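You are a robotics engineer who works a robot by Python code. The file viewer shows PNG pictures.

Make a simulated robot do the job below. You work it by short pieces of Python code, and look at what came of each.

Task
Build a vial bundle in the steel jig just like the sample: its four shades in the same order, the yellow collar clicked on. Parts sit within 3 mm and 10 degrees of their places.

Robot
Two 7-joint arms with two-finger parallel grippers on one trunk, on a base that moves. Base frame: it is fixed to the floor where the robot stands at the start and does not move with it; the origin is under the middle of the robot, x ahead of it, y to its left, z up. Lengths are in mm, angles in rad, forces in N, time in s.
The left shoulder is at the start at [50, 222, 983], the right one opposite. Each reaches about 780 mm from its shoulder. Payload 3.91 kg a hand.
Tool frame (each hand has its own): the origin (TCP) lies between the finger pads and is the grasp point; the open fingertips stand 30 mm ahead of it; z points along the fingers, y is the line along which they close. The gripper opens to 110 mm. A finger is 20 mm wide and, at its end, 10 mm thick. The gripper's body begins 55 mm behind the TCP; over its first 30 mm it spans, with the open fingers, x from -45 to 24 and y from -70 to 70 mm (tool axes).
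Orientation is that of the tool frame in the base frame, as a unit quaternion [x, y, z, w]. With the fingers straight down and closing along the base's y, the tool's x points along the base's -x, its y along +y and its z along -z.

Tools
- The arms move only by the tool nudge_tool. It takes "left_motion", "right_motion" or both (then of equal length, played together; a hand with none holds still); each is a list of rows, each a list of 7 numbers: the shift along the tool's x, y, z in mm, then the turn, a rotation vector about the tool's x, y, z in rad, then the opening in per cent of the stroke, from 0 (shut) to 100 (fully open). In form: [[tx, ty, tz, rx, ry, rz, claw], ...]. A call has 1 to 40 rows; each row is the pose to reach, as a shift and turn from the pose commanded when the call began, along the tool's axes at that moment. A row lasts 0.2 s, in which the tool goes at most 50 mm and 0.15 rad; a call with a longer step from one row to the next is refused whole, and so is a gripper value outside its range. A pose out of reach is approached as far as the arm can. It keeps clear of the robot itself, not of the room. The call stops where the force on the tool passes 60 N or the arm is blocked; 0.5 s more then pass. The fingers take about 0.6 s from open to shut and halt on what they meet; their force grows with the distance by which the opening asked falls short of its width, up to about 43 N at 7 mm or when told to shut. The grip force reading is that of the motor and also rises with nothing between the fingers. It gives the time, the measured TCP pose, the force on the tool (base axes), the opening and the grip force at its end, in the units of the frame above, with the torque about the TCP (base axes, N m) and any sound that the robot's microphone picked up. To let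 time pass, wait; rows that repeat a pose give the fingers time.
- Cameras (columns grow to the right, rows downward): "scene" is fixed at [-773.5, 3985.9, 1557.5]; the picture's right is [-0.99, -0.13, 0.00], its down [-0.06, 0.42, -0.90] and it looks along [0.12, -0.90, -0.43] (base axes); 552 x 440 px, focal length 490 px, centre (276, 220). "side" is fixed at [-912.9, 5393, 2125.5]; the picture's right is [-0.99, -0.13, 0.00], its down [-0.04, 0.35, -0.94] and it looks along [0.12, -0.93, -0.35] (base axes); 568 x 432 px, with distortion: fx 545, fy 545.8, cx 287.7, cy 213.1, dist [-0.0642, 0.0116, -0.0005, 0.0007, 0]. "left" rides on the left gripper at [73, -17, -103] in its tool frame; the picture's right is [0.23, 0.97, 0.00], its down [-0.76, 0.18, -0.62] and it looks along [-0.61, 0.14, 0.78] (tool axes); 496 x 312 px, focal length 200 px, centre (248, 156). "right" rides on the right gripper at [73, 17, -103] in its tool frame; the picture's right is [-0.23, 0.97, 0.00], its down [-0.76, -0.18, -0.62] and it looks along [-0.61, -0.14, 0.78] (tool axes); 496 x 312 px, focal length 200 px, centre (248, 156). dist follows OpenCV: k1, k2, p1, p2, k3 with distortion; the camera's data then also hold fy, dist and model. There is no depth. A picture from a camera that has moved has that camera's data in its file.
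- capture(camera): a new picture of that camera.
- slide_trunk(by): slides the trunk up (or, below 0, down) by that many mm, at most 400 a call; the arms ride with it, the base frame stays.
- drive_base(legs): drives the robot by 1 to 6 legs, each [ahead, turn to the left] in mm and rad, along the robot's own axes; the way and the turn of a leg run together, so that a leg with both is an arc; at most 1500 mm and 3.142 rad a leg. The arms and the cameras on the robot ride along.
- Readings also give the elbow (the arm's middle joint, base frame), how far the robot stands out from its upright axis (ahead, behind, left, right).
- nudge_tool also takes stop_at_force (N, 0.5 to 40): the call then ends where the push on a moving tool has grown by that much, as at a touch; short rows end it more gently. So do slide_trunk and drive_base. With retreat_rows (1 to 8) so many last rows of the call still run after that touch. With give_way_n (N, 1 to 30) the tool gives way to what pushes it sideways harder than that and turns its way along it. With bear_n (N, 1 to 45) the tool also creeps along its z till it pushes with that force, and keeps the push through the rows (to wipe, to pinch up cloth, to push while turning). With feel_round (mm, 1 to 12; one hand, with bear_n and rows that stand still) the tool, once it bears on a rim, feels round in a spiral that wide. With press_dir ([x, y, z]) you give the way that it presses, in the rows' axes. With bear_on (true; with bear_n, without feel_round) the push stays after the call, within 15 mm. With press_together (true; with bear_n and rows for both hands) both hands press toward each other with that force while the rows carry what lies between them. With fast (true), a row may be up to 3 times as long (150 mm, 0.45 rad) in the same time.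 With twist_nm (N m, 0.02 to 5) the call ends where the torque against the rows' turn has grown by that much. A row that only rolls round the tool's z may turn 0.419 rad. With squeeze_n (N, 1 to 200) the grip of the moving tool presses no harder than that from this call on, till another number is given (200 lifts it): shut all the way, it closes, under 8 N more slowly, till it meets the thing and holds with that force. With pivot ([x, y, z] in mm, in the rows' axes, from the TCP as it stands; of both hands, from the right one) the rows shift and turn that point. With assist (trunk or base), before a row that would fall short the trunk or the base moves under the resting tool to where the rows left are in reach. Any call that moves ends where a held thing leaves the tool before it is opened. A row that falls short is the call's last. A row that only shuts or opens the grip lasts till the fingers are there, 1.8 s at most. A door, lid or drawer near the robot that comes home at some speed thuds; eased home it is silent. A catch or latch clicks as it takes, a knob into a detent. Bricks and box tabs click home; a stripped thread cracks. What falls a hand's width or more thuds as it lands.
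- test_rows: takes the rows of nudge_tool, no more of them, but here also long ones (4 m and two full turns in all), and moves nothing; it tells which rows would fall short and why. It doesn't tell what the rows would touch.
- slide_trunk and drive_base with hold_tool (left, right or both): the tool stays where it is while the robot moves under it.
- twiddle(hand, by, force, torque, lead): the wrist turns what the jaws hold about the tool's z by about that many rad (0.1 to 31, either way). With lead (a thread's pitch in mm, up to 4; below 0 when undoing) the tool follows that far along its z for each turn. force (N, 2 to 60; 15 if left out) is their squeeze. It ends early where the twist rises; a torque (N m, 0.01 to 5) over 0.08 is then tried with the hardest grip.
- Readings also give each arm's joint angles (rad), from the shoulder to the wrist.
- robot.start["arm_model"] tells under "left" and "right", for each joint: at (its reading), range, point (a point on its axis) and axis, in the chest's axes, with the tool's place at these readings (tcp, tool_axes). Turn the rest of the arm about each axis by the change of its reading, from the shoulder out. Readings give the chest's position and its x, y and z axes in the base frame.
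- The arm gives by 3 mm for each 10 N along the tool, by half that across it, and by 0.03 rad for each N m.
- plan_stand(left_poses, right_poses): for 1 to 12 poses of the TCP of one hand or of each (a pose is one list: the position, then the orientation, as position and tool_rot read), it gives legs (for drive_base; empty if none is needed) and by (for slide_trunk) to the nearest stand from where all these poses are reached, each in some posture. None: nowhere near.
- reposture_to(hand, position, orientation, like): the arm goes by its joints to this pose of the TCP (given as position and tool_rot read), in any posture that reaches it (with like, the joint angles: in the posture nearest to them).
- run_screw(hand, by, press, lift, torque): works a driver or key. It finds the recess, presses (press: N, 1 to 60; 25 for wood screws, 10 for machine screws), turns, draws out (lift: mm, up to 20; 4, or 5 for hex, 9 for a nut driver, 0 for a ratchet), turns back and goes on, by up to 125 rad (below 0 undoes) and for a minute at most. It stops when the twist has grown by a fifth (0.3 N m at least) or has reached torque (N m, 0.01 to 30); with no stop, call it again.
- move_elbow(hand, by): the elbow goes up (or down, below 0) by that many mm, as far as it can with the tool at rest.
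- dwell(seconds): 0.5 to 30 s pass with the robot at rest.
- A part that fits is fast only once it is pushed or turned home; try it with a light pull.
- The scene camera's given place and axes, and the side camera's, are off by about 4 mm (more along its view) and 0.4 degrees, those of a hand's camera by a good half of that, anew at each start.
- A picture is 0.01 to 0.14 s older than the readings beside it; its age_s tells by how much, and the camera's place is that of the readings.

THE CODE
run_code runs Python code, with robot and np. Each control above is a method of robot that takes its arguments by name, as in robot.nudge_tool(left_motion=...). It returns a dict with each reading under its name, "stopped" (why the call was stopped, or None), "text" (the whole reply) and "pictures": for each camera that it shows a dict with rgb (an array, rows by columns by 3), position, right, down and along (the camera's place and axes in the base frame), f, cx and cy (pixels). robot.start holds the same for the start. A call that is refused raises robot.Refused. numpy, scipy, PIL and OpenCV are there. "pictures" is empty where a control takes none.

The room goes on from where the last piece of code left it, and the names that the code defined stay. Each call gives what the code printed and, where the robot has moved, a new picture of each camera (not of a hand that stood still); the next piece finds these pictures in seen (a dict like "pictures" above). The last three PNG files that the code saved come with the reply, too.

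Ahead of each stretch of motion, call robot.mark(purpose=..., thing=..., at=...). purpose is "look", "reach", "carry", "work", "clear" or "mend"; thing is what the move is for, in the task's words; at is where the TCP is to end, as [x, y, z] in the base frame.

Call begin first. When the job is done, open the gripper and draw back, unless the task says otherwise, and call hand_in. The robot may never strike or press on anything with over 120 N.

Request:
begin()

```text
The code runs in /workdir/runs/start0.
clock: 0.0
left_position: [387.1, 114.1, 1098.9]
left_tool_rot: [-0.001, 1.0, 0.0, 0.0]
left_force: [-0.4, -0.1, -0.1]
left_torque: [0.03, 0.01, -0.03]
left_grip_width: 110.0
left_finger_force: 0.1
left_joint angles: [2.248, 0.466, -1.48, 1.431, -0.979, 2.011, -2.011]
left_elbow: [262.8, 338.6, 1157.7]
right_position: [332.6, -228.7, 1065.2]
right_tool_rot: [0.0, 1.0, 0.001, 0.0]
right_force: [0.5, 0.8, 0.3]
right_torque: [-0.02, -0.01, 0.01]
right_grip_width: 110.1
right_finger_force: 0.1
right_joint angles: [2.337, 0.908, -1.571, 1.819, -0.922, 2.011, -2.082]
right_elbow: [194.2, -444.8, 1121.7]
trunk travel left (down, up): [-225.0, 257.0]
robot x, y, heading: [0.4, 2.7, 0.002]
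stands out: [433.0, 293.0, 403.0, 507.0]
chest position: [0.0, -0.4, 983.7]
chest axes: [[1.0, 0.0, 0.0], [0.0, 1.0, 0.0], [0.0, 0.0, 1.0]]
at 0 s; pictures: scene, right, left, side
```

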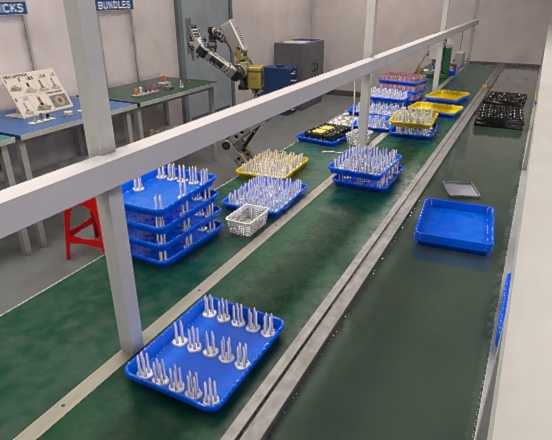

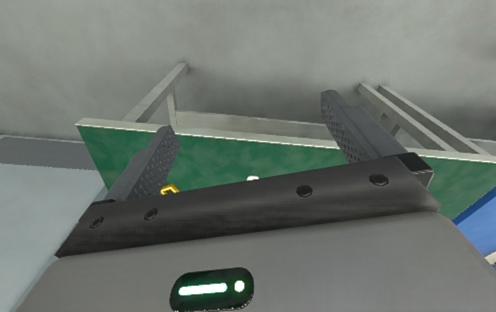

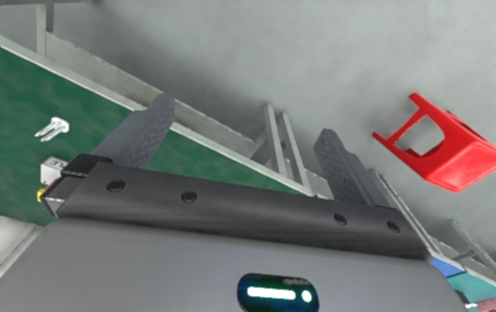

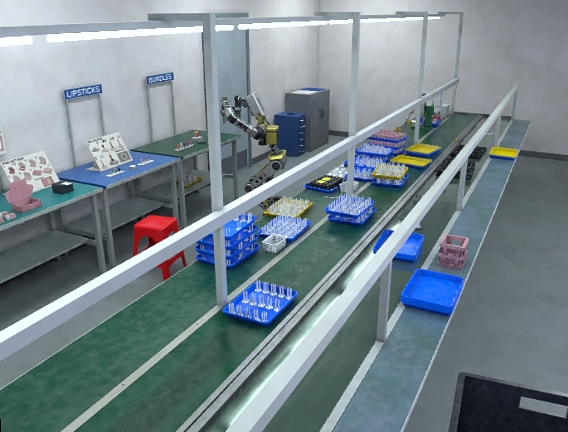

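```python
import json
from PIL import Image
s=robot.start
print(s.keys())
for k,v in s.items():
    if k not in('pictures','text'): print(k,v)
for k,p in s['pictures'].items():
    print(k,{a:b for a,b in p.items() if a!='rgb'})
def crop(p,box,scale,name):
    rgb=p['rgb'] if isinstance(p,dict) else p
    im=Image.fromarray(np.asarray(rgb).astype(np.uint8)).crop(box)
    im=im.resize((int(im.width*scale),int(im.height*scale)),Image.LANCZOS); im.save(name); return im
P=s['pictures']
crop(P['scene'],(95,40,235,130),8,'a.png')
crop(P['side'],(120,100,250,190),8,'b.png')
crop(P['left'],(0,80,130,240),6,'c.png')
```

```text
dict_keys(['stopped', 'text', 'clock', 'left_position', 'left_tool_rot', 'left_force', 'left_torque', 'left_grip_width', 'left_finger_force', 'left_joint angles', 'left_elbow', 'right_position', 'right_tool_rot', 'right_force', 'right_torque', 'right_grip_width', 'right_finger_force', 'right_joint angles', 'right_elbow', 'trunk travel left (down, up)', 'robot x, y, heading', 'stands out', 'chest position', 'chest axes', 'pictures', 'arm_model'])
stopped None
clock 0.0
left_position [387.1, 114.1, 1098.9]
left_tool_rot [-0.001, 1.0, 0.0, 0.0]
left_force [-0.4, -0.1, -0.1]
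left_torque [0.03, 0.01, -0.03]
left_grip_width 110.0
left_finger_force 0.1
left_joint angles [2.248, 0.466, -1.48, 1.431, -0.979, 2.011, -2.011]
left_elbow [262.8, 338.6, 1157.7]
right_position [332.6, -228.7, 1065.2]
right_tool_rot [0.0, 1.0, 0.001, 0.0]
right_force [0.5, 0.8, 0.3]
right_torque [-0.02, -0.01, 0.01]
right_grip_width 110.1
right_finger_force 0.1
right_joint angles [2.337, 0.908, -1.571, 1.819, -0.922, 2.011, -2.082]
right_elbow [194.2, -444.8, 1121.7]
trunk travel left (down, up) [-225.0, 257.0]
robot x, y, heading [0.4, 2.7, 0.002]
stands out [433.0, 293.0, 403.0, 507.0]
chest position [0.0, -0.4, 983.7]
chest axes [[1.0, 0.0, 0.0], [0.0, 1.0, 0.0], [0.0, 0.0, 1.0]]
arm_model {'left': {'at': [2.24764, 0.46565, -1.47986, 1.43082, -0.97843, 2.00992, -2.01044], 'range': [[-1.15192, 2.96706], [-0.40143, 2.56563], [-2.56563, 2.56563], [0.03491, 2.51327], [-2.86234, 2.86234], [-2.00713, 2.00713], [-3.00197, 3.00197]], 'point': [[50.0, 157.8, 0.0], [50.0, 222.2, 0.0], [112.2, 262.3, 50.0], [263.1, 338.1, 173.6], [311.7, 274.0, 222.9], [387.3, 113.8, 306.3], [387.3, 113.7, 251.3]], 'axis': [[0.0, -1.0, 0.0], [-0.6264, 0.0, 0.7795], [-0.6965, -0.4491, -0.5597], [0.6556, -0.0812, -0.7507], [-0.386, 0.8184, -0.4256], [0.9045, 0.4266, 0.0], [-0.0002, 0.0005, 1.0]], 'slides': [False, False, False, False, False, False, False], 'tcp': [387.3, 113.7, 116.3], 'tool_axes': [[-1.0, -0.001, -0.0002], [-0.001, 1.0, -0.0005], [0.0002, -0.0005, -1.0]]}, 'right': {'at': [2.33734, 0.90809, -1.57097, 1.81793, -0.92101, 2.00992, -2.08148], 'range': [[-1.15192, 2.96706], [-0.40143, 2.56563], [-2.56563, 2.56563], [0.03491, 2.51327], [-2.86234, 2.86234], [-2.00713, 2.00713], [-3.00197, 3.00197]], 'point': [[50.0, -157.8, 0.0], [50.0, -222.2, 0.0], [89.6, -292.6, 38.1], [193.2, -444.6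, 137.9], [245.4, -384.1, 188.1], [332.0, -229.5, 271.5], [332.0, -229.5, 216.5]], 'axis': [[0.0, -1.0, 0.0], [0.6937, 0.0, -0.7203], [0.4431, -0.7884, 0.4267], [-0.6935, 0.0001, 0.7204], [0.4423, 0.7894, 0.4257], [-0.8724, 0.4889, -0.0001], [0.0004, 0.0004, -1.0]], 'slides': [False, False, False, False, False, False, False], 'tcp': [332.1, -229.4, 81.5], 'tool_axes': [[-1.0, 0.0, -0.0004], [0.0, 1.0, 0.0004], [0.0004, 0.0004, -1.0]]}}
scene {'position': array([-773.5, 3985.9, 1557.5]), 'right': array([-0.9916, -0.1292,  0.    ]), 'down': array([-0.0551,  0.4231, -0.9044]), 'along': array([ 0.1168, -0.8968, -0.4267]), 'f': 489.8, 'cx': 276.0, 'cy': 220.0, 'age_s': 0.068}
right {'position': array([ 258.2, -213. , 1167.2]), 'right': array([0.2268, 0.9739, 0.0014]), 'down': array([ 0.7609, -0.1782,  0.6239]), 'along': array([ 0.6079, -0.1405, -0.7815]), 'f': 200.3, 'cx': 248.0, 'cy': 156.0, 'age_s': 0.046}
left {'position': array([ 314.7,   96.2, 1202.6]), 'right': array([-0.2289,  0.9734, -0.0015]), 'down': array([0.7609, 0.18  , 0.6234]), 'along': array([ 0.6072,  0.1416, -0.7818]), 'f': 200.3, 'cx': 248.0, 'cy': 156.0, 'age_s': 0.035}
side {'position': array([-912.9, 5393. , 2125.5]), 'right': array([-0.9919, -0.1272,  0.    ]), 'down': array([-0.0448,  0.3496, -0.9358]), 'along': array([ 0.1191, -0.9282, -0.3524]), 'f': 545.0, 'cx': 287.7, 'cy': 213.1, 'fy': 545.8, 'dist': array([-0.0642,  0.0116, -0.0005,  0.0007,  0.    ]), 'model': 'radial', 'age_s': 0.09}
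at 0 s; pictures: a.png, b.png, c.png
```

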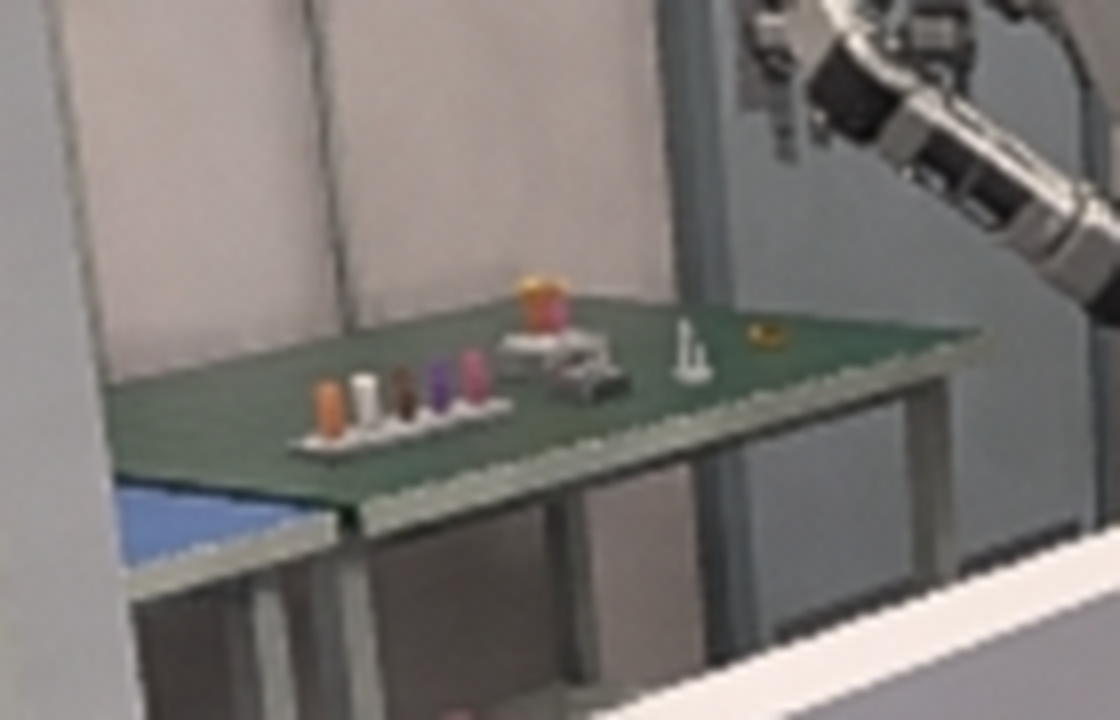

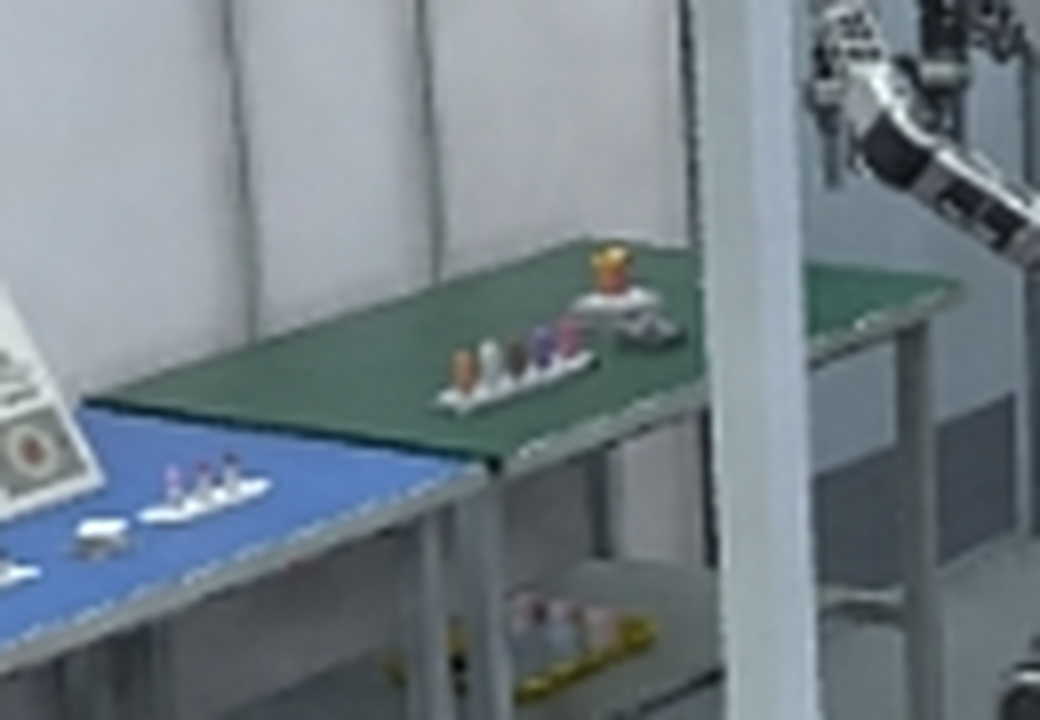

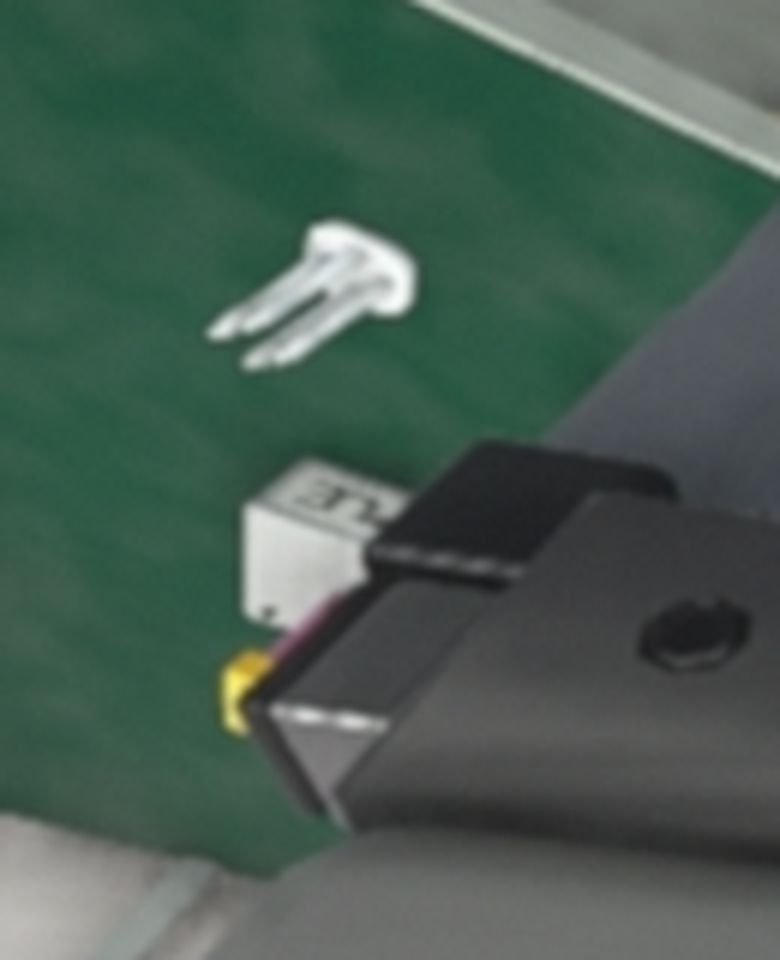

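```python
import cv2
from scipy.spatial.transform import Rotation as Rot
np.set_printoptions(precision=2,suppress=True,linewidth=160)
def ray(p,u,v):
    if 'dist' in p:
        K=np.array([[p['f'],0,p['cx']],[0,p['fy'],p['cy']],[0,0,1.]])
        x,y=cv2.undistortPoints(np.array([[[u,v]]],float),K,np.array(p['dist'],float))[0,0]
    else: x,y=(u-p['cx'])/p['f'],(v-p['cy'])/p['f']
    d=np.array(p['along'])+x*np.array(p['right'])+y*np.array(p['down'])
    return np.array(p['position'],float),d/np.linalg.norm(d)
def proj(p,X):
    X=np.asarray(X,float); d=X-np.array(p['position'])
    z=d@np.array(p['along']); x=d@np.array(p['right'])/z; y=d@np.array(p['down'])/z
    if 'dist' in p:
        k=p['dist']; r2=x*x+y*y; s=1+k[0]*r2+k[1]*r2*r2
        x,y=x*s+2*k[2]*x*y+k[3]*(r2+2*x*x), y*s+k[2]*(r2+2*y*y)+2*k[3]*x*y
        return np.stack([p['cx']+p['f']*x,p['cy']+p['fy']*y],-1)
    return np.stack([p['cx']+p['f']*x,p['cy']+p['f']*y],-1)
def onz(p,u,v,z):
    o,d=ray(p,u,v); return o+d*(z-o[2])/d[2]
def tri(obs):
    A=np.zeros((3,3));b=np.zeros(3)
    for p,u,v in obs:
        o,d=ray(p,u,v);M=np.eye(3)-np.outer(d,d);A+=M;b+=M@o
    X=np.linalg.solve(A,b)
    return X,[np.round(proj(p,X)-[u,v],1) for p,u,v in obs]
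P0=P
sc=lambda x,y:(P['scene'],95+x/8,40+y/8)
sd=lambda x,y:(P['side'],120+x/8,100+y/8)
print('carrier',tri([sc(692,375),(P['left'],60,125),(P['right'],253,178)]))
print('collar',tri([sc(768,335),(P['right'],169,190)]))
print('table corner near-right',tri([sc(980,328),sd(962,288),(P['right'],76,123)]))
print('table corner near-left',tri([sc(355,507),sd(497,462)]))
for z in (740,760,780):
    print(z)
    for n,a,b in [('orange',(330,437),(463,392)),('pink',(475,402),(568,353)),('jig',(590,385),(650,335)),('sample',(542,340),(612,297)),('c near-left',(355,507),(497,462)),('c near-right',(980,328),(962,288)),('far right',(545,293),(590,238))]:
        print(n,onz(*sc(*a),z),onz(*sd(*b),z))
crop(P['right'],(60,100,330,230),4,'a.png')
```

```text
carrier (array([ 637.17, -286.21,  780.23]), [array([-1.3, -0.7]), array([-1.1, -5.8]), array([0.2, 0.1])])
collar (array([ 614.92, -524.96,  783.19]), [array([-0.7, -0.5]), array([-0.8, -2.8])])
table corner near-right (array([ 396.18, -646.39,  761.07]), [array([-0.9,  1.1]), array([ 1.2, -0.9]), array([2.4, 2.2])])
table corner near-left (array([813.65, 249.21, 726.44]), [array([-0.7,  1.2]), array([ 0.6, -1. ])])
740
orange [959.62 -69.11 740.  ] [947.04  -7.   740.  ]
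pink [ 876.29 -281.57  740.  ] [ 873.09 -236.25  740.  ]
jig [ 782.82 -398.09  740.  ] [ 790.79 -353.06  740.  ]
sample [ 936.82 -677.07  740.  ] [ 910.85 -577.92  740.  ]
c near-left [798.86 266.91 740.  ] [791.73 334.84 740.  ]
c near-right [ 432.6  -828.69  740.  ] [ 422.08 -694.46  740.  ]
far right [ 1050.88 -1015.51   740.  ] [1059.7  -968.86  740.  ]
760
orange [917.22  30.09 760.  ] [920.19  70.95 760.  ]
pink [ 835.92 -177.17  760.  ] [ 847.31 -154.99  760.  ]
jig [ 744.75 -290.83  760.  ] [ 766.2  -270.11  760.  ]
sample [ 894.98 -563.    760.  ] [ 884.52 -491.73  760.  ]
c near-left [760.39 357.89 760.  ] [767.12 407.85 760.  ]
c near-right [ 403.09 -710.9   760.  ] [ 402.81 -606.59  760.  ]
far right [1006.24 -893.15  760.  ] [1031.23 -877.03  760.  ]
780
orange [874.82 129.3  780.  ] [893.35 148.9  780.  ]
pink [795.56 -72.77 780.  ] [821.53 -73.73 780.  ]
jig [ 706.67 -183.58  780.  ] [ 741.61 -187.17  780.  ]
sample [ 853.13 -448.92  780.  ] [ 858.2  -405.54  780.  ]
c near-left [721.93 448.88 780.  ] [742.52 480.87 780.  ]
c near-right [ 373.59 -593.11  780.  ] [ 383.54 -518.72  780.  ]
far right [ 961.61 -770.79  780.  ] [1002.75 -785.19  780.  ]
at 0 s; pictures: a.png
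```

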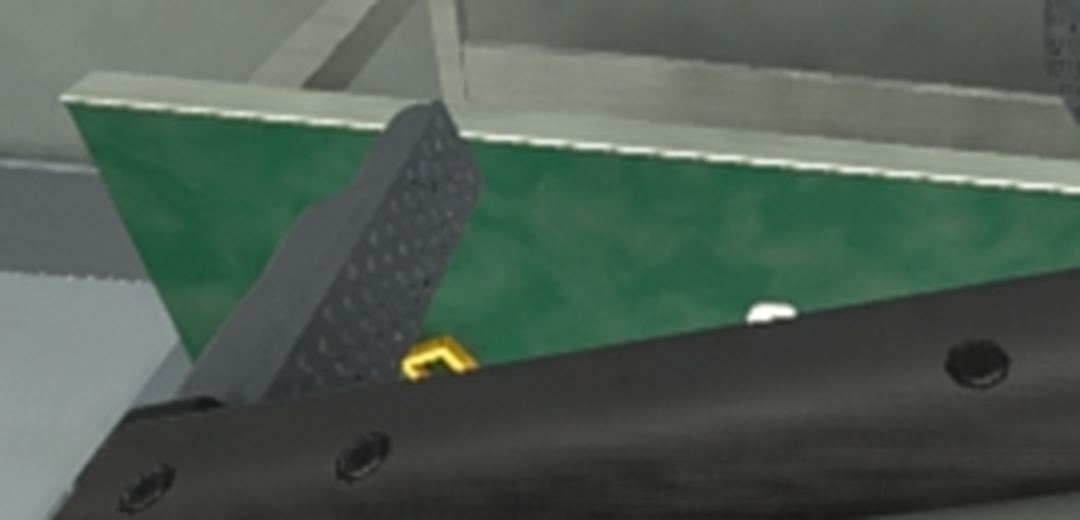

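```python
crop(P['scene'],(170,0,330,180),5,'a.png')
crop(P['side'],(200,80,320,220),6,'b.png')
crop(P['left'],(0,0,496,312),2.5,'c.png')
for z in (750,760,770,780):
    a=onz(P['right'],76.5,125,z);b=onz(P['right'],330,148,z);c=onz(P['right'],494,164,z)
    l1=onz(P['left'],0,45,z);l2=onz(P['left'],130,110,z);l3=onz(P['left'],300,195,z)
    print(z,a,b,c,l1,l2,l3, np.degrees(np.arctan2(*(b-a)[:2])),np.degrees(np.arctan2(*(l3-l1)[:2])))
```

```text
750 [ 398.62 -662.24  750.  ] [605.26 -75.64 750.  ] [764.92 366.48 750.  ] [ 503.29 -371.66  750.  ] [ 592.56 -135.56  750.  ] [791.35 390.27 750.  ] 19.404894897617357 20.70998261380179
760 [ 395.26 -651.47  760.  ] [596.94 -78.93 760.  ] [752.78 352.59 760.  ] [ 499.13 -361.32  760.  ] [ 586.42 -130.44  760.  ] [780.82 383.77 760.  ] 19.404894897617346 20.709982613801788
770 [ 391.89 -640.71  770.  ] [588.62 -82.23 770.  ] [740.63 338.7  770.  ] [ 494.96 -350.99  770.  ] [ 580.28 -125.32  770.  ] [770.29 377.28 770.  ] 19.404894897617346 20.709982613801788
780 [ 388.53 -629.94  780.  ] [580.3  -85.52 780.  ] [728.48 324.81 780.  ] [ 490.79 -340.65  780.  ] [ 574.14 -120.2   780.  ] [759.76 370.78 780.  ] 19.404894897617353 20.709982613801788
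at 0 s; pictures: a.png, b.png, c.png
```

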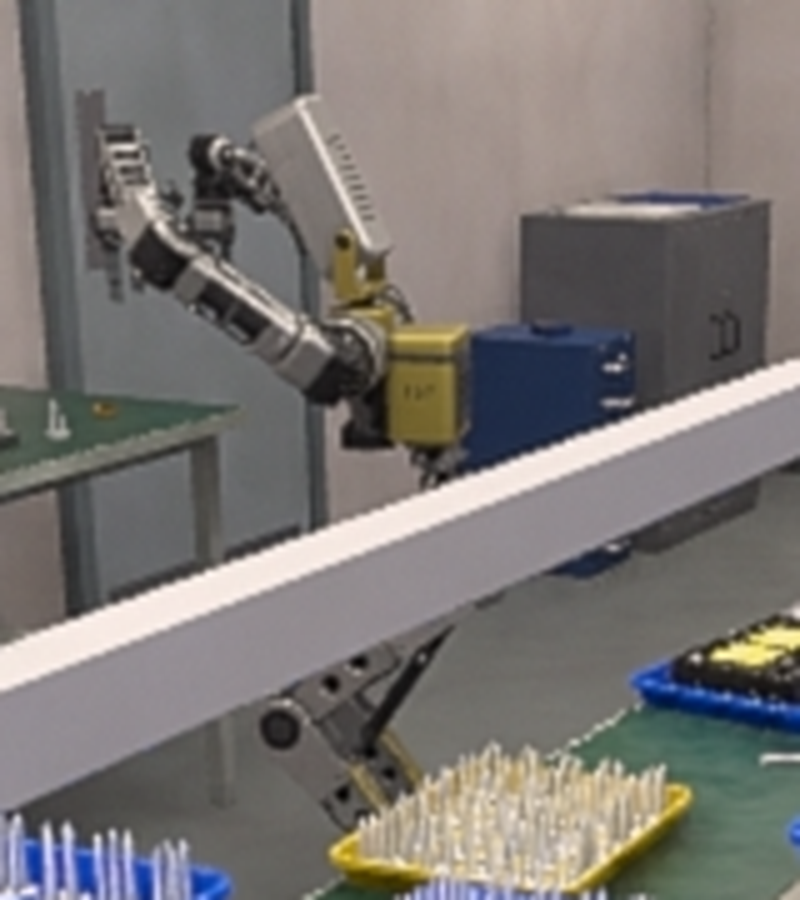

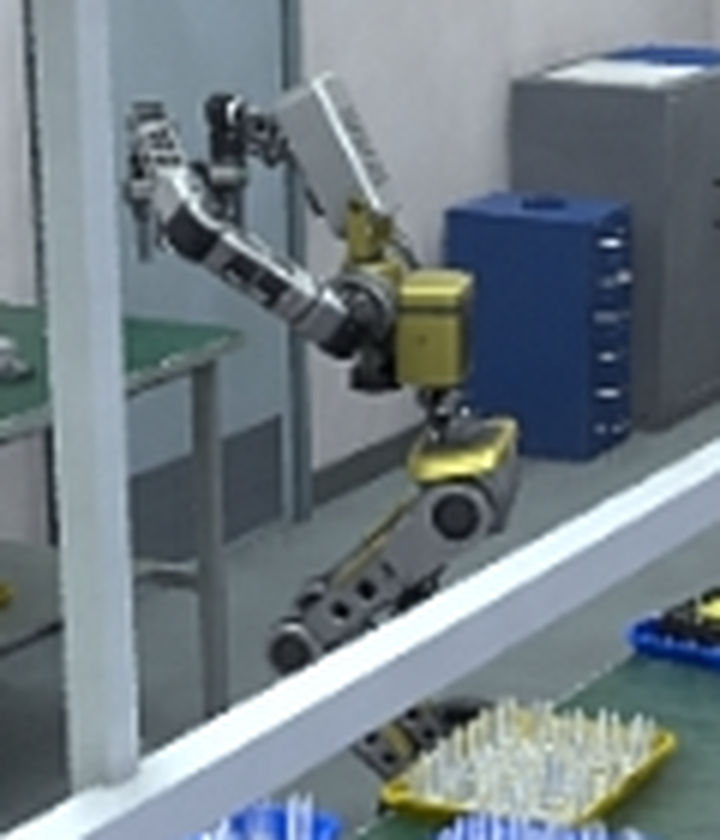

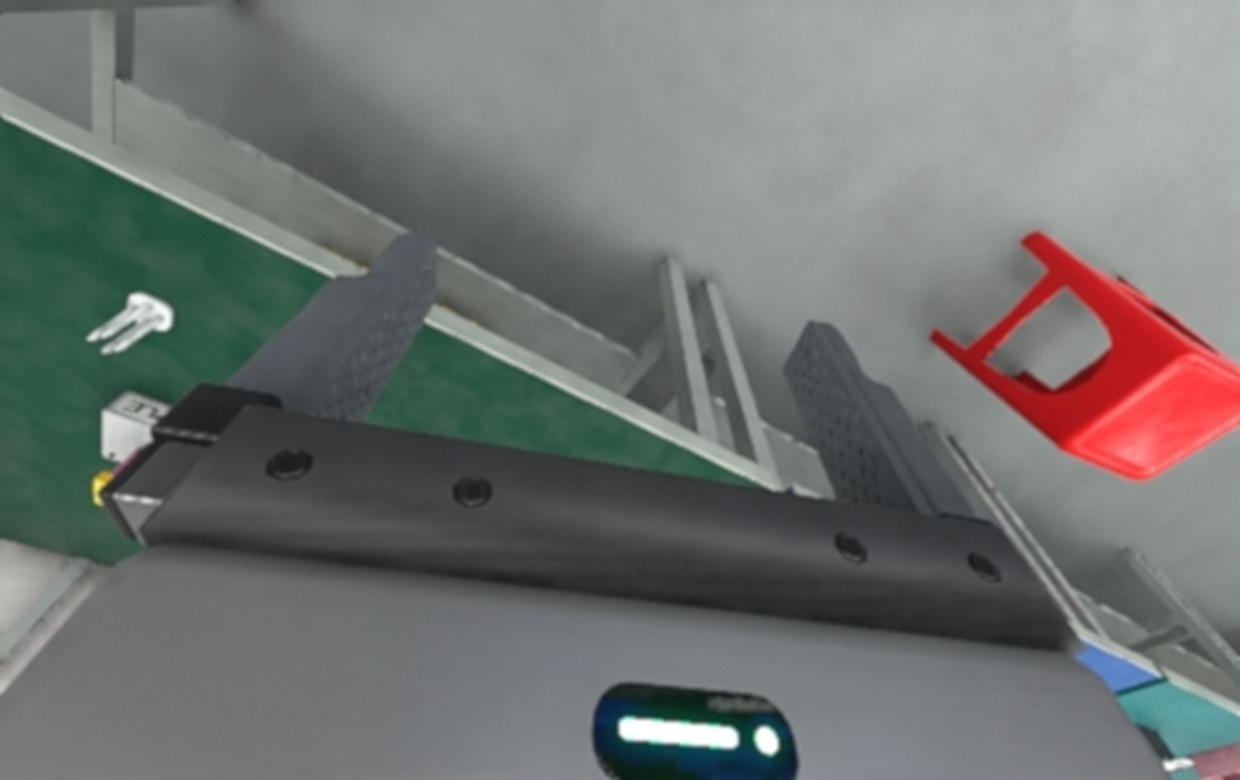

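```python
def ony(p,u,v,y):
    o,d=ray(p,u,v); return o+d*(y-o[1])/d[1]
print('knee front',ony(P['scene'],170+258/5,722/5,60),ony(P['side'],200+268/6,80+650/6,60))
th=np.radians(-20)
def quat_down(yaw):
    R=Rot.from_euler('z',yaw)*Rot.from_quat([0,1,0,0]); return R.as_quat()
q=list(quat_down(th))
r=robot.plan_stand(left_poses=[[720,-220,830]+q,[810,-75,830]+q,[885,135,830]+q,[885,135,930]+q],right_poses=[[720,-220,830]+q,[637,-286,820]+q,[615,-525,790]+q,[720,-220,930]+q])
print(r)
```

```text
knee front [201.76  60.   368.21] [226.23  60.   355.97]
{'stopped': None, 'text': 'legs: [[0.0, -0.38], [403.9, 0.0], [0.0, 0.38]]\nby: 100.0', 'legs': [[0.0, -0.38], [403.9, 0.0], [0.0, 0.38]], 'by': 100.0, 'pictures': {}}
at 0 s; pictures: scene, side
```

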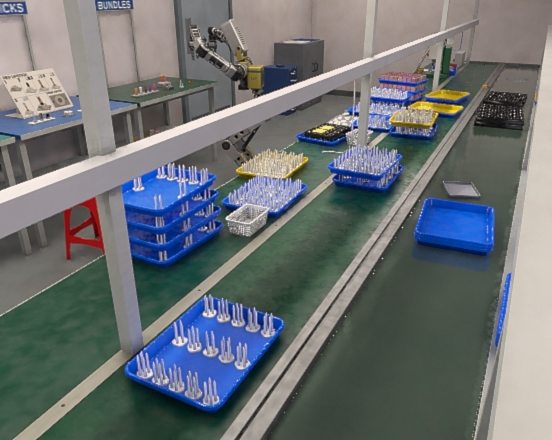

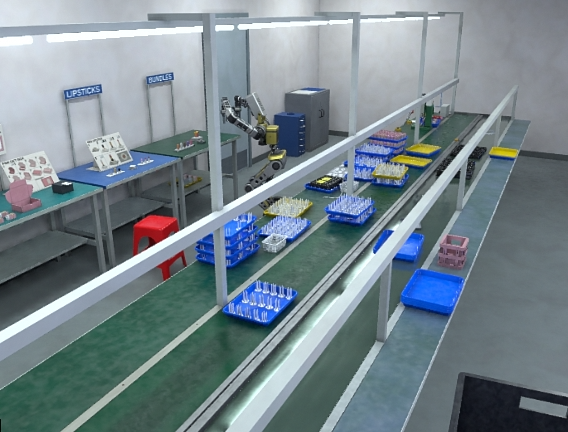

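```python
from scipy.optimize import least_squares
AM=robot.start['arm_model']
def fk(hand,qs):
    m=AM[hand]; R=np.eye(3); t=np.zeros(3); pts=[]
    for a,p,q0,q in zip(m['axis'],m['point'],m['at'],qs):
        a=np.array(a)/np.linalg.norm(a); p=np.array(p)
        pts.append(R@p+t)
        Ri=Rot.from_rotvec(a*(q-q0)).as_matrix(); ti=p-Ri@p
        t=R@ti+t; R=R@Ri
    return R@np.array(m['tcp'])+t, R@np.array(m['tool_axes']).T, pts
def ik(hand,pos,Rm,q0=None):
    m=AM[hand]; lo,hi=np.array(m['range']).T
    q0=np.clip(np.array(m['at']) if q0 is None else q0,lo+1e-3,hi-1e-3)
    def f(q):
        p,R,_=fk(hand,q)
        return np.r_[p-pos,200*Rot.from_matrix(R@Rm.T).as_rotvec(),0.5*(q-q0)]
    s=least_squares(f,q0,bounds=(lo,hi)); return s.x,np.linalg.norm(s.fun[:6])
Rd=lambda yaw:Rot.from_quat(quat_down(yaw)).as_matrix()
for u0 in (245,270):
  for zc in (984,1084):
    print('u0',u0,'chest',zc)
    for hand,n,u,v,z in [('right','collar',752,-296,780),('right','carrier',695,-62,810),('right','jig',752,27,820),('right','jig hi',752,27,930),('left','jig',752,27,830),('left','jig hi',752,27,930),('left','pink',790,193,820),('left','orange',792,416,820),('left','orange',792,416,930)]:
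        q,e=ik(hand,np.array([u-u0,v-43,z-zc]),Rd(0))
        print('  ',hand,n,q,round(e,1),fk(hand,q)[2][3]+[0,0,zc])
```

```text
u0 245 chest 984
   right collar [ 1.76  0.92 -1.91  1.41 -1.43  1.41 -2.68] 0.0 [ 243.05 -447.64 1013.91]
   right carrier [ 1.8   0.53 -1.81  1.7  -1.39  1.42 -2.01] 0.0 [ 311.22 -355.18 1039.35]
   right jig [ 1.77  0.16 -1.81  1.23 -1.31  1.45 -2.12] 0.0 [ 341.67 -250.94 1039.54]
   right jig hi [ 1.95  0.13 -1.73  1.11 -1.18  1.64 -2.18] 0.0 [ 327.55 -240.51 1091.76]
   left jig [ 1.76  0.06 -1.75  1.13 -1.33  1.5  -2.1 ] 0.0 [ 343.86  221.68 1035.27]
   left jig hi [ 1.91  0.03 -1.67  1.   -1.23  1.68 -2.17] 0.0 [ 331.27  209.96 1082.59]
   left pink [ 1.74  0.45 -1.77  1.23 -1.39  1.5  -2.38] 0.0 [ 323.27  334.18 1026.01]
   left orange [ 1.75  0.82 -1.81  1.1  -1.41  1.53 -2.88] 0.0 [ 263.61  427.62 1018.  ]
   left orange [ 1.93  0.75 -1.77  0.97 -1.39  1.76 -2.93] 0.0 [ 266.91  411.7  1061.61]
u0 245 chest 1084
   right collar [ 1.56  0.87 -1.96  1.33 -1.48  1.19 -2.69] 0.0 [ 256.61 -437.19 1075.18]
   right carrier [ 1.61  0.5  -1.9   1.66 -1.56  1.26 -1.99] 0.0 [ 320.55 -347.8  1087.69]
   right jig [ 1.6   0.14 -1.88  1.19 -1.43  1.29 -2.11] 0.0 [ 347.47 -244.41 1086.02]
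   right jig hi [ 1.79  0.16 -1.8   1.22 -1.3   1.47 -2.12] 0.0 [ 340.68 -250.81 1144.59]
   left jig [ 1.58  0.05 -1.84  1.11 -1.44  1.34 -2.1 ] 0.0 [ 348.25  216.77 1082.87]
   left jig hi [ 1.76  0.06 -1.75  1.13 -1.33  1.5  -2.1 ] 0.0 [ 343.86  221.68 1135.27]
   left pink [ 1.57  0.43 -1.84  1.2  -1.47  1.32 -2.38] 0.0 [ 328.76  328.28 1079.27]
   left orange [ 1.57  0.8  -1.85  1.07 -1.43  1.32 -2.89] 0.0 [ 270.77  422.7  1077.69]
   left orange [ 1.77  0.82 -1.8   1.1  -1.41  1.55 -2.88] 0.0 [ 263.42  427.15 1121.83]
u0 270 chest 984
   right collar [ 1.78  1.   -1.92  1.54 -1.45  1.41 -2.63] 0.0 [ 224.59 -462.14 1014.47]
   right carrier [ 1.81  0.56 -1.81  1.81 -1.4   1.42 -1.93] 0.0 [ 305.77 -364.86 1040.72]
   right jig [ 1.79  0.21 -1.8   1.37 -1.32  1.44 -2.02] 0.0 [ 339.18 -264.75 1043.56]
   right jig hi [ 1.97  0.18 -1.72  1.25 -1.17  1.62 -2.09] 0.0 [ 324.02 -256.63 1096.75]
   left jig [ 1.77  0.11 -1.74  1.27 -1.34  1.49 -2.01] 0.0 [ 342.82  236.19 1039.15]
   left jig hi [ 1.93  0.08 -1.66  1.16 -1.22  1.66 -2.06] 0.0 [ 329.87  227.13 1087.11]
   left pink [ 1.75  0.52 -1.77  1.39 -1.4   1.5  -2.29] 0.0 [ 314.81  352.26 1028.1 ]
   left orange [ 1.77  0.92 -1.81  1.26 -1.43  1.53 -2.81] 0.0 [ 243.06  446.94 1018.66]
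   left orange [ 1.95  0.85 -1.75  1.15 -1.39  1.77 -2.85] 0.0 [ 246.45  433.8  1058.92]
u0 270 chest 1084
   right collar [ 1.59  0.94 -1.98  1.47 -1.52  1.18 -2.63] 0.0 [ 239.78 -452.3  1079.04]
   right carrier [ 1.61  0.53 -1.9   1.77 -1.6   1.26 -1.91] 0.0 [ 315.78 -357.61 1087.51]
   right jig [ 1.61  0.18 -1.88  1.34 -1.46  1.28 -2.01] 0.0 [ 346.08 -258.2  1089.15]
   right jig hi [ 1.81  0.21 -1.79  1.36 -1.31  1.45 -2.03] 0.0 [ 338.08 -264.72 1148.71]
   left jig [ 1.6   0.09 -1.83  1.26 -1.46  1.33 -2.  ] 0.0 [ 348.16  231.04 1086.27]
   left jig hi [ 1.77  0.11 -1.74  1.27 -1.34  1.49 -2.01] 0.0 [ 342.82  236.19 1139.15]
   left pink [ 1.59  0.49 -1.85  1.36 -1.5   1.31 -2.29] 0.0 [ 321.21  346.39 1082.47]
   left orange [ 1.59  0.89 -1.87  1.23 -1.46  1.31 -2.82] 0.0 [ 251.23  442.39 1082.26]
   left orange [ 1.79  0.92 -1.81  1.26 -1.43  1.55 -2.82] 0.0 [ 242.83  446.57 1122.14]
at 0 s; pictures: none, as the robot has not moved
```

```python
robot.mark(purpose="reach",thing="bench with the steel jig",at=[492,-375,1065])
r=robot.drive_base(legs=[[262,-0.35]])
print(r['text'])
last=r
```

```text
clock: 2.1
left_position: [658.9, -69.8, 1098.9]
left_tool_rot: [0.173, 0.985, 0.0, 0.0]
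left_force: [-0.2, 0.5, -0.6]
left_torque: [-0.01, -0.02, 0.01]
left_grip_width: 110.0
left_finger_force: 0.1
left_joint angles: [2.246, 0.466, -1.48, 1.431, -0.979, 2.009, -2.011]
left_elbow: [619.3, 185.9, 1157.9]
right_position: [490.4, -374.1, 1064.2]
right_tool_rot: [0.173, 0.985, 0.001, -0.001]
right_force: [0.5, -1.0, -0.5]
right_torque: [0.01, -0.01, -0.01]
right_grip_width: 110.1
right_finger_force: 0.1
right_joint angles: [2.337, 0.909, -1.571, 1.819, -0.92, 2.011, -2.08]
right_elbow: [285.6, -530.8, 1121.0]
trunk travel left (down, up): [-225.0, 257.0]
robot x, y, heading: [255.3, -49.7, -0.346]
stands out: [433.0, 293.0, 403.0, 507.0]
chest position: [256.2, -44.2, 983.1]
chest axes: [[0.9401, -0.3409, -0.0002], [0.3409, 0.9401, 0.0001], [0.0002, -0.0002, 1.0]]
at 2 s; pictures: scene, right, left, side
```

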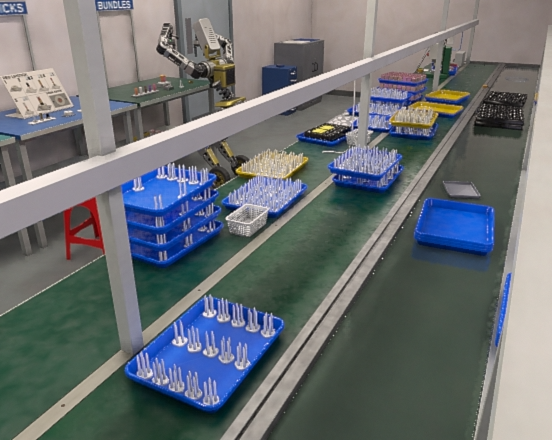

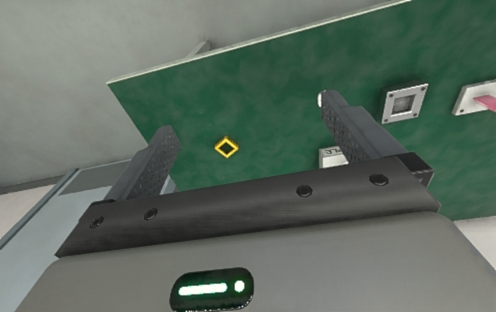

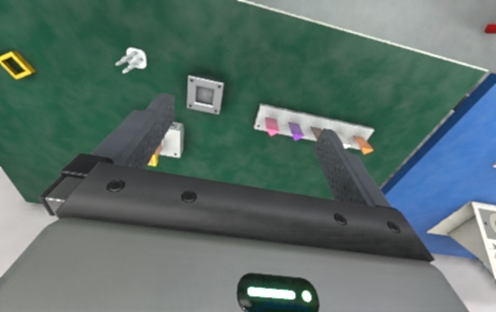

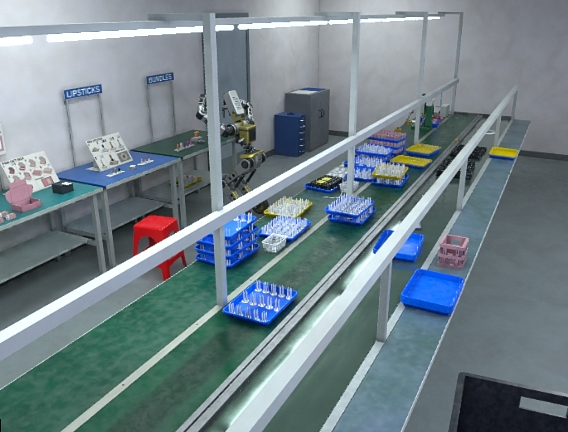

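```python
def cap(cam,n=4):
    ps=[robot.capture(camera=cam)['pictures'][cam] for _ in range(n)]
    p=dict(ps[-1]); p['rgb']=np.mean([np.asarray(x['rgb'],float) for x in ps],0)
    return p
L1=cap('left');R1=cap('right')
print({k:v for k,v in L1.items() if k!='rgb'});print({k:v for k,v in R1.items() if k!='rgb'})
crop(L1,(100,30,240,180),7,'a.png')
crop(L1,(240,85,390,175),8,'b.png')
crop(R1,(200,60,496,180),4.5,'c.png')
```

```text
{'position': array([ 582.6,  -61. , 1201.4]), 'right': array([ 0.12,  0.99, -0.  ]), 'down': array([ 0.78, -0.09,  0.62]), 'along': array([ 0.62, -0.07, -0.78]), 'f': 200.3, 'cx': 248.0, 'cy': 156.0, 'age_s': 0.047}
{'position': array([ 426.4, -332.5, 1167.4]), 'right': array([0.55, 0.84, 0.  ]), 'down': array([ 0.66, -0.43,  0.62]), 'along': array([ 0.52, -0.34, -0.78]), 'f': 200.3, 'cx': 248.0, 'cy': 156.0, 'age_s': 0.024}
at 2 s; pictures: a.png, b.png, c.png
```

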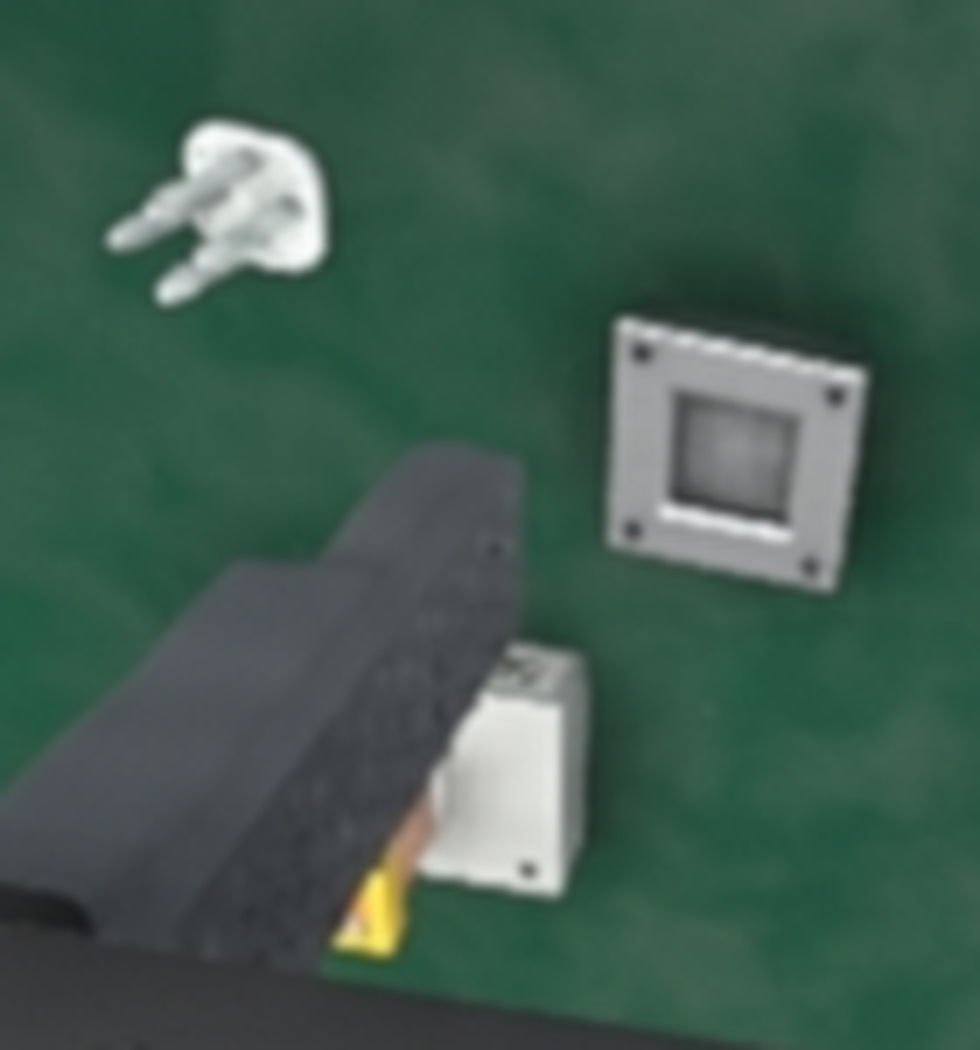

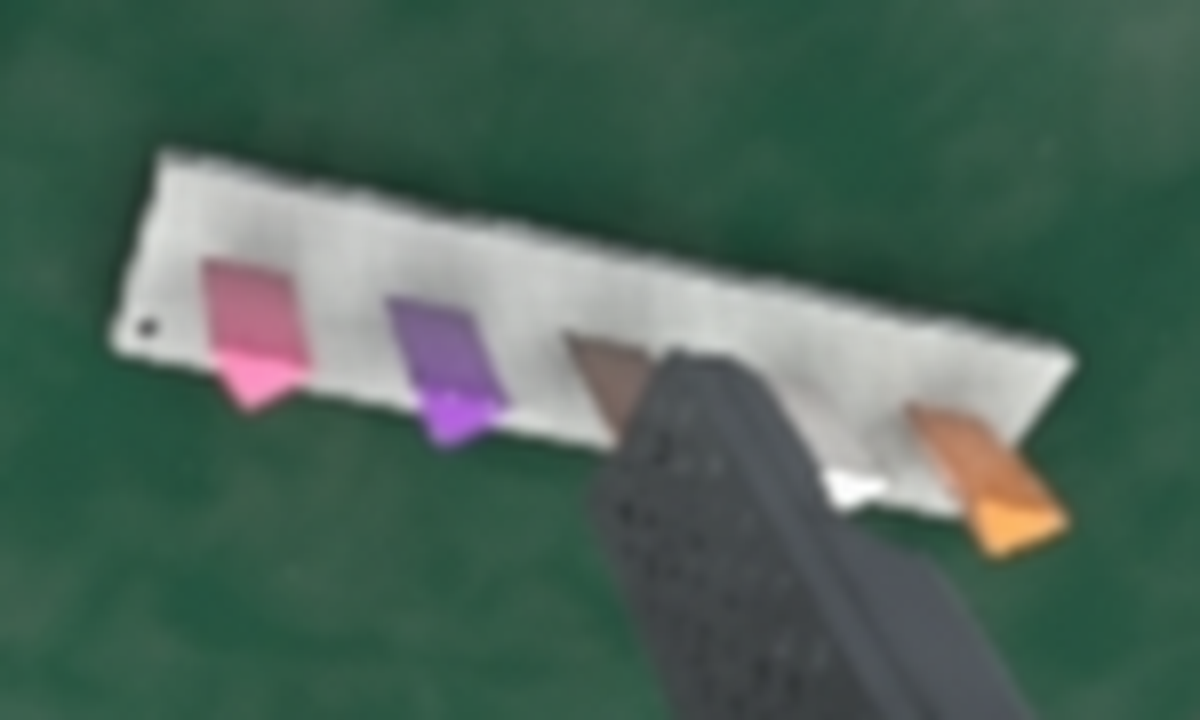

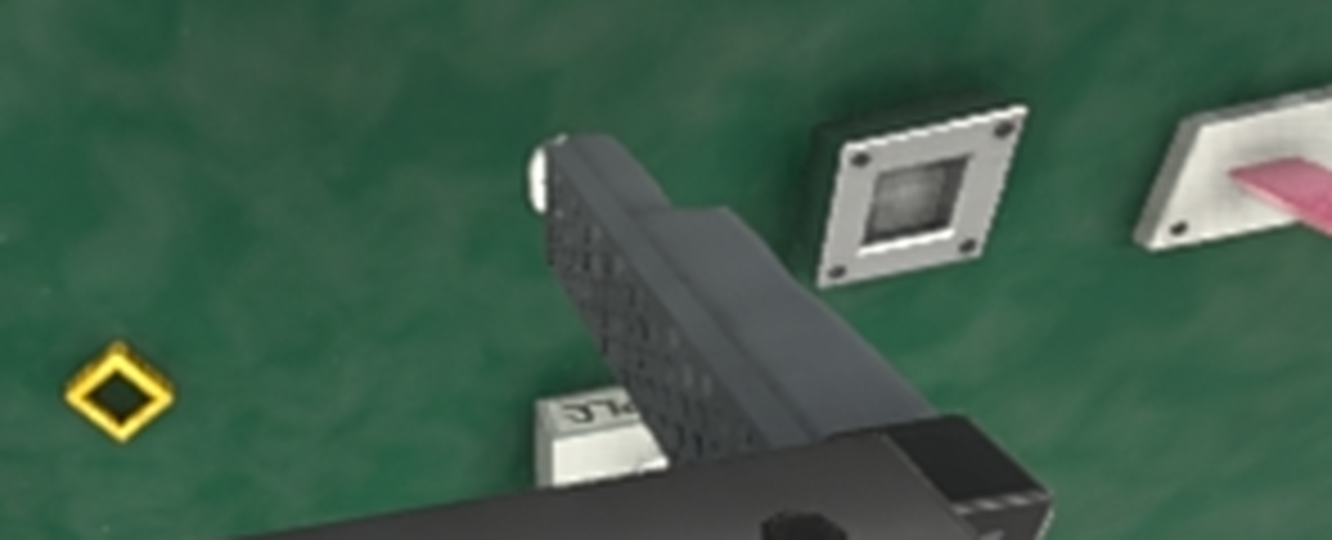

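```python
la=lambda x,y:(L1,100+x/7,30+y/7)
lb=lambda x,y:(L1,240+x/8,85+y/8)
rc=lambda x,y:(R1,200+x/4.5,60+y/4.5)
TH=np.radians(-20.0)
U=np.array([np.cos(TH),np.sin(TH),0]);V=np.array([-np.sin(TH),np.cos(TH),0]);Z=np.array([0,0,1.])
T=lambda X:np.array([X@U,X@V,X[2]])
B=lambda t:t[0]*U+t[1]*V+t[2]*Z
for a,b in zip([(641,352),(834,395),(810,567),(632,529)],[(860,160),(1004,129),(967,246),(837,272)]):
    X,e=tri([la(*a),rc(*b)]);print('screw',X,T(X),e)
for a,b in zip([(617,316),(868,368),(836,592),(607,545)],[(840,141),(1028,105),(978,257),(818,289)]):
    X,e=tri([la(*a),rc(*b)]);print('corner',X,T(X),e)
for a,b in zip([(672,388),(803,414),(790,542),(660,515)],[(876,175),(971,154),(951,237),(860,257)]):
    X,e=tri([la(*a),rc(*b)]);print('pocket',X,T(X),e)
X,e=tri([lb(147,327),rc(1178,229)]);print('rack dot',X,T(X),e)
X,e=tri([lb(163,152),rc(1198,124)]);print('rack corner',X,T(X),e)
X,e=tri([lb(203,258),rc(1230,174)]);print('pink foot',X,T(X),e)
X,e=tri([(L1,16,66),rc(121,396)]);print('collar',X,T(X),e)
X,e=tri([la(255,195),(P0['left'],60,125),(P0['right'],253,178)]);print('white',X,T(X),e)
X,e=tri([(R1,106.5,84),(P0['right'],76.5,125)]);print('table corner',X,T(X),e)
X,e=tri([(P0['left'],245/6,80+503/6),rc(552,437)]);print('block top near right',X,T(X),e)
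for z in (800,810,820):
    print(z,T(onz(*la(562,703),z)),T(onz(*la(562,893),z)),T(onz(*rc(552,437),z)))
for n,p in dict(pink=[(212,358),(312,368),(250,412)],purple=[(418,395),(512,405),(446,448)],orange=[(965,505),(1070,522),(995,558)]).items():
    for z in (830,850): print(n,z,[T(onz(*lb(*a),z)) for a in p])
crop(cap('scene',8),(130,68,200,102),16,'a.png')
crop(cap('side',8),(168,124,215,158),20,'b.png')
```

```text
screw [ 696.97 -186.17  800.56] [718.61  63.43 800.56] [array([ 0.1, -0.5]), array([-0.1,  0.5])]
screw [ 714.88 -134.67  801.04] [717.83 117.95 801.04] [array([ 0.2, -0.5]), array([-0.1,  0.6])]
screw [ 766.42 -153.02  800.48] [772.54 118.34 800.48] [array([ 0.2, -0.6]), array([-0.1,  0.6])]
screw [ 747.98 -204.18  800.78] [772.71  63.96 800.78] [array([ 0.1, -0.4]), array([-0. ,  0.5])]
corner [ 686.94 -190.6   797.03] [710.7   55.84 797.03] [array([ 0.3, -0.8]), array([-0.1,  0.9])]
corner [ 709.84 -124.31  799.01] [709.55 125.97 799.01] [array([ 0. , -0.1]), array([-0. ,  0.1])]
corner [ 777.75 -147.74  797.25] [781.37 127.18 797.25] [array([ 0.1, -0.3]), array([-0.1,  0.4])]
corner [ 752.12 -213.26  801.17] [779.7   56.84 801.17] [array([ 0.1, -0.4]), array([-0. ,  0.4])]
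pocket [ 708.54 -180.93  799.12] [727.69  72.31 799.12] [array([ 0.1, -0.3]), array([-0.1,  0.3])]
pocket [ 720.74 -145.6   798.36] [727.07 109.68 798.36] [array([ 0.1, -0.2]), array([-0. ,  0.2])]
pocket [ 758.43 -157.8   799.19] [766.66 111.12 799.19] [array([ 0.1, -0.4]), array([-0.1,  0.5])]
pocket [ 744.49 -194.33  801.64] [766.05  72.02 801.64] [array([ 0.1, -0.3]), array([-0. ,  0.3])]
rack dot [821.9  -64.5  786.99] [794.39 220.49 786.99] [array([ 0.2, -0.4]), array([-0.1,  0.5])]
rack corner [769.86 -55.89 784.44] [742.55 210.79 784.44] [array([ 0. , -0.1]), array([-0. ,  0.1])]
pink foot [800.74 -46.9  788.75] [768.49 229.79 788.75] [array([ 0.1, -0.3]), array([-0.1,  0.4])]
collar [ 635.56 -528.96  781.41] [ 778.15 -279.69  781.41] [array([ 0.1, -0.2]), array([0. , 0.1])]
white [ 650.71 -289.57  774.47] [710.51 -49.55 774.47] [array([0.1, 0. ]), array([ 1.1, -2.4]), array([0. , 2.2])]
table corner [ 388.11 -630.31  780.59] [ 580.28 -459.55  780.59] [array([ 0.5, -0.1]), array([-0.4,  0. ])]
block top near right [ 762.28 -345.75  811.83] [834.57 -64.18 811.83] [array([ 0.1, -1.1]), array([0.7, 1. ])]
800 [841.96  44.28 800.  ] [925.    46.29 800.  ] [841.75 -62.4  800.  ]
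810 [835.15  46.71 810.  ] [916.11  48.67 810.  ] [832.84 -65.24 810.  ]
820 [828.33  49.15 820.  ] [907.22  51.05 820.  ] [823.93 -68.07 820.  ]
pink 830 [array([777.14, 231.69, 830.  ]), array([773.93, 258.8 , 830.  ]), array([791.24, 246.77, 830.  ])]
pink 850 [array([765.89, 226.85, 850.  ]), array([762.85, 252.51, 850.  ]), array([779.23, 241.12, 850.  ])]
purple 830 [array([775.41, 289.71, 830.  ]), array([772.52, 315.95, 830.  ]), array([790.04, 303.67, 830.  ])]
purple 850 [array([764.26, 281.75, 850.  ]), array([761.52, 306.58, 850.  ]), array([778.1 , 294.97, 850.  ])]
orange 830 [array([774.25, 456.07, 830.  ]), array([772.69, 489.12, 830.  ]), array([789.5 , 475.72, 830.  ])]
orange 850 [array([763.16, 439.15, 850.  ]), array([761.69, 470.42, 850.  ]), array([777.59, 457.74, 850.  ])]
at 2 s; pictures: a.png, b.png
```

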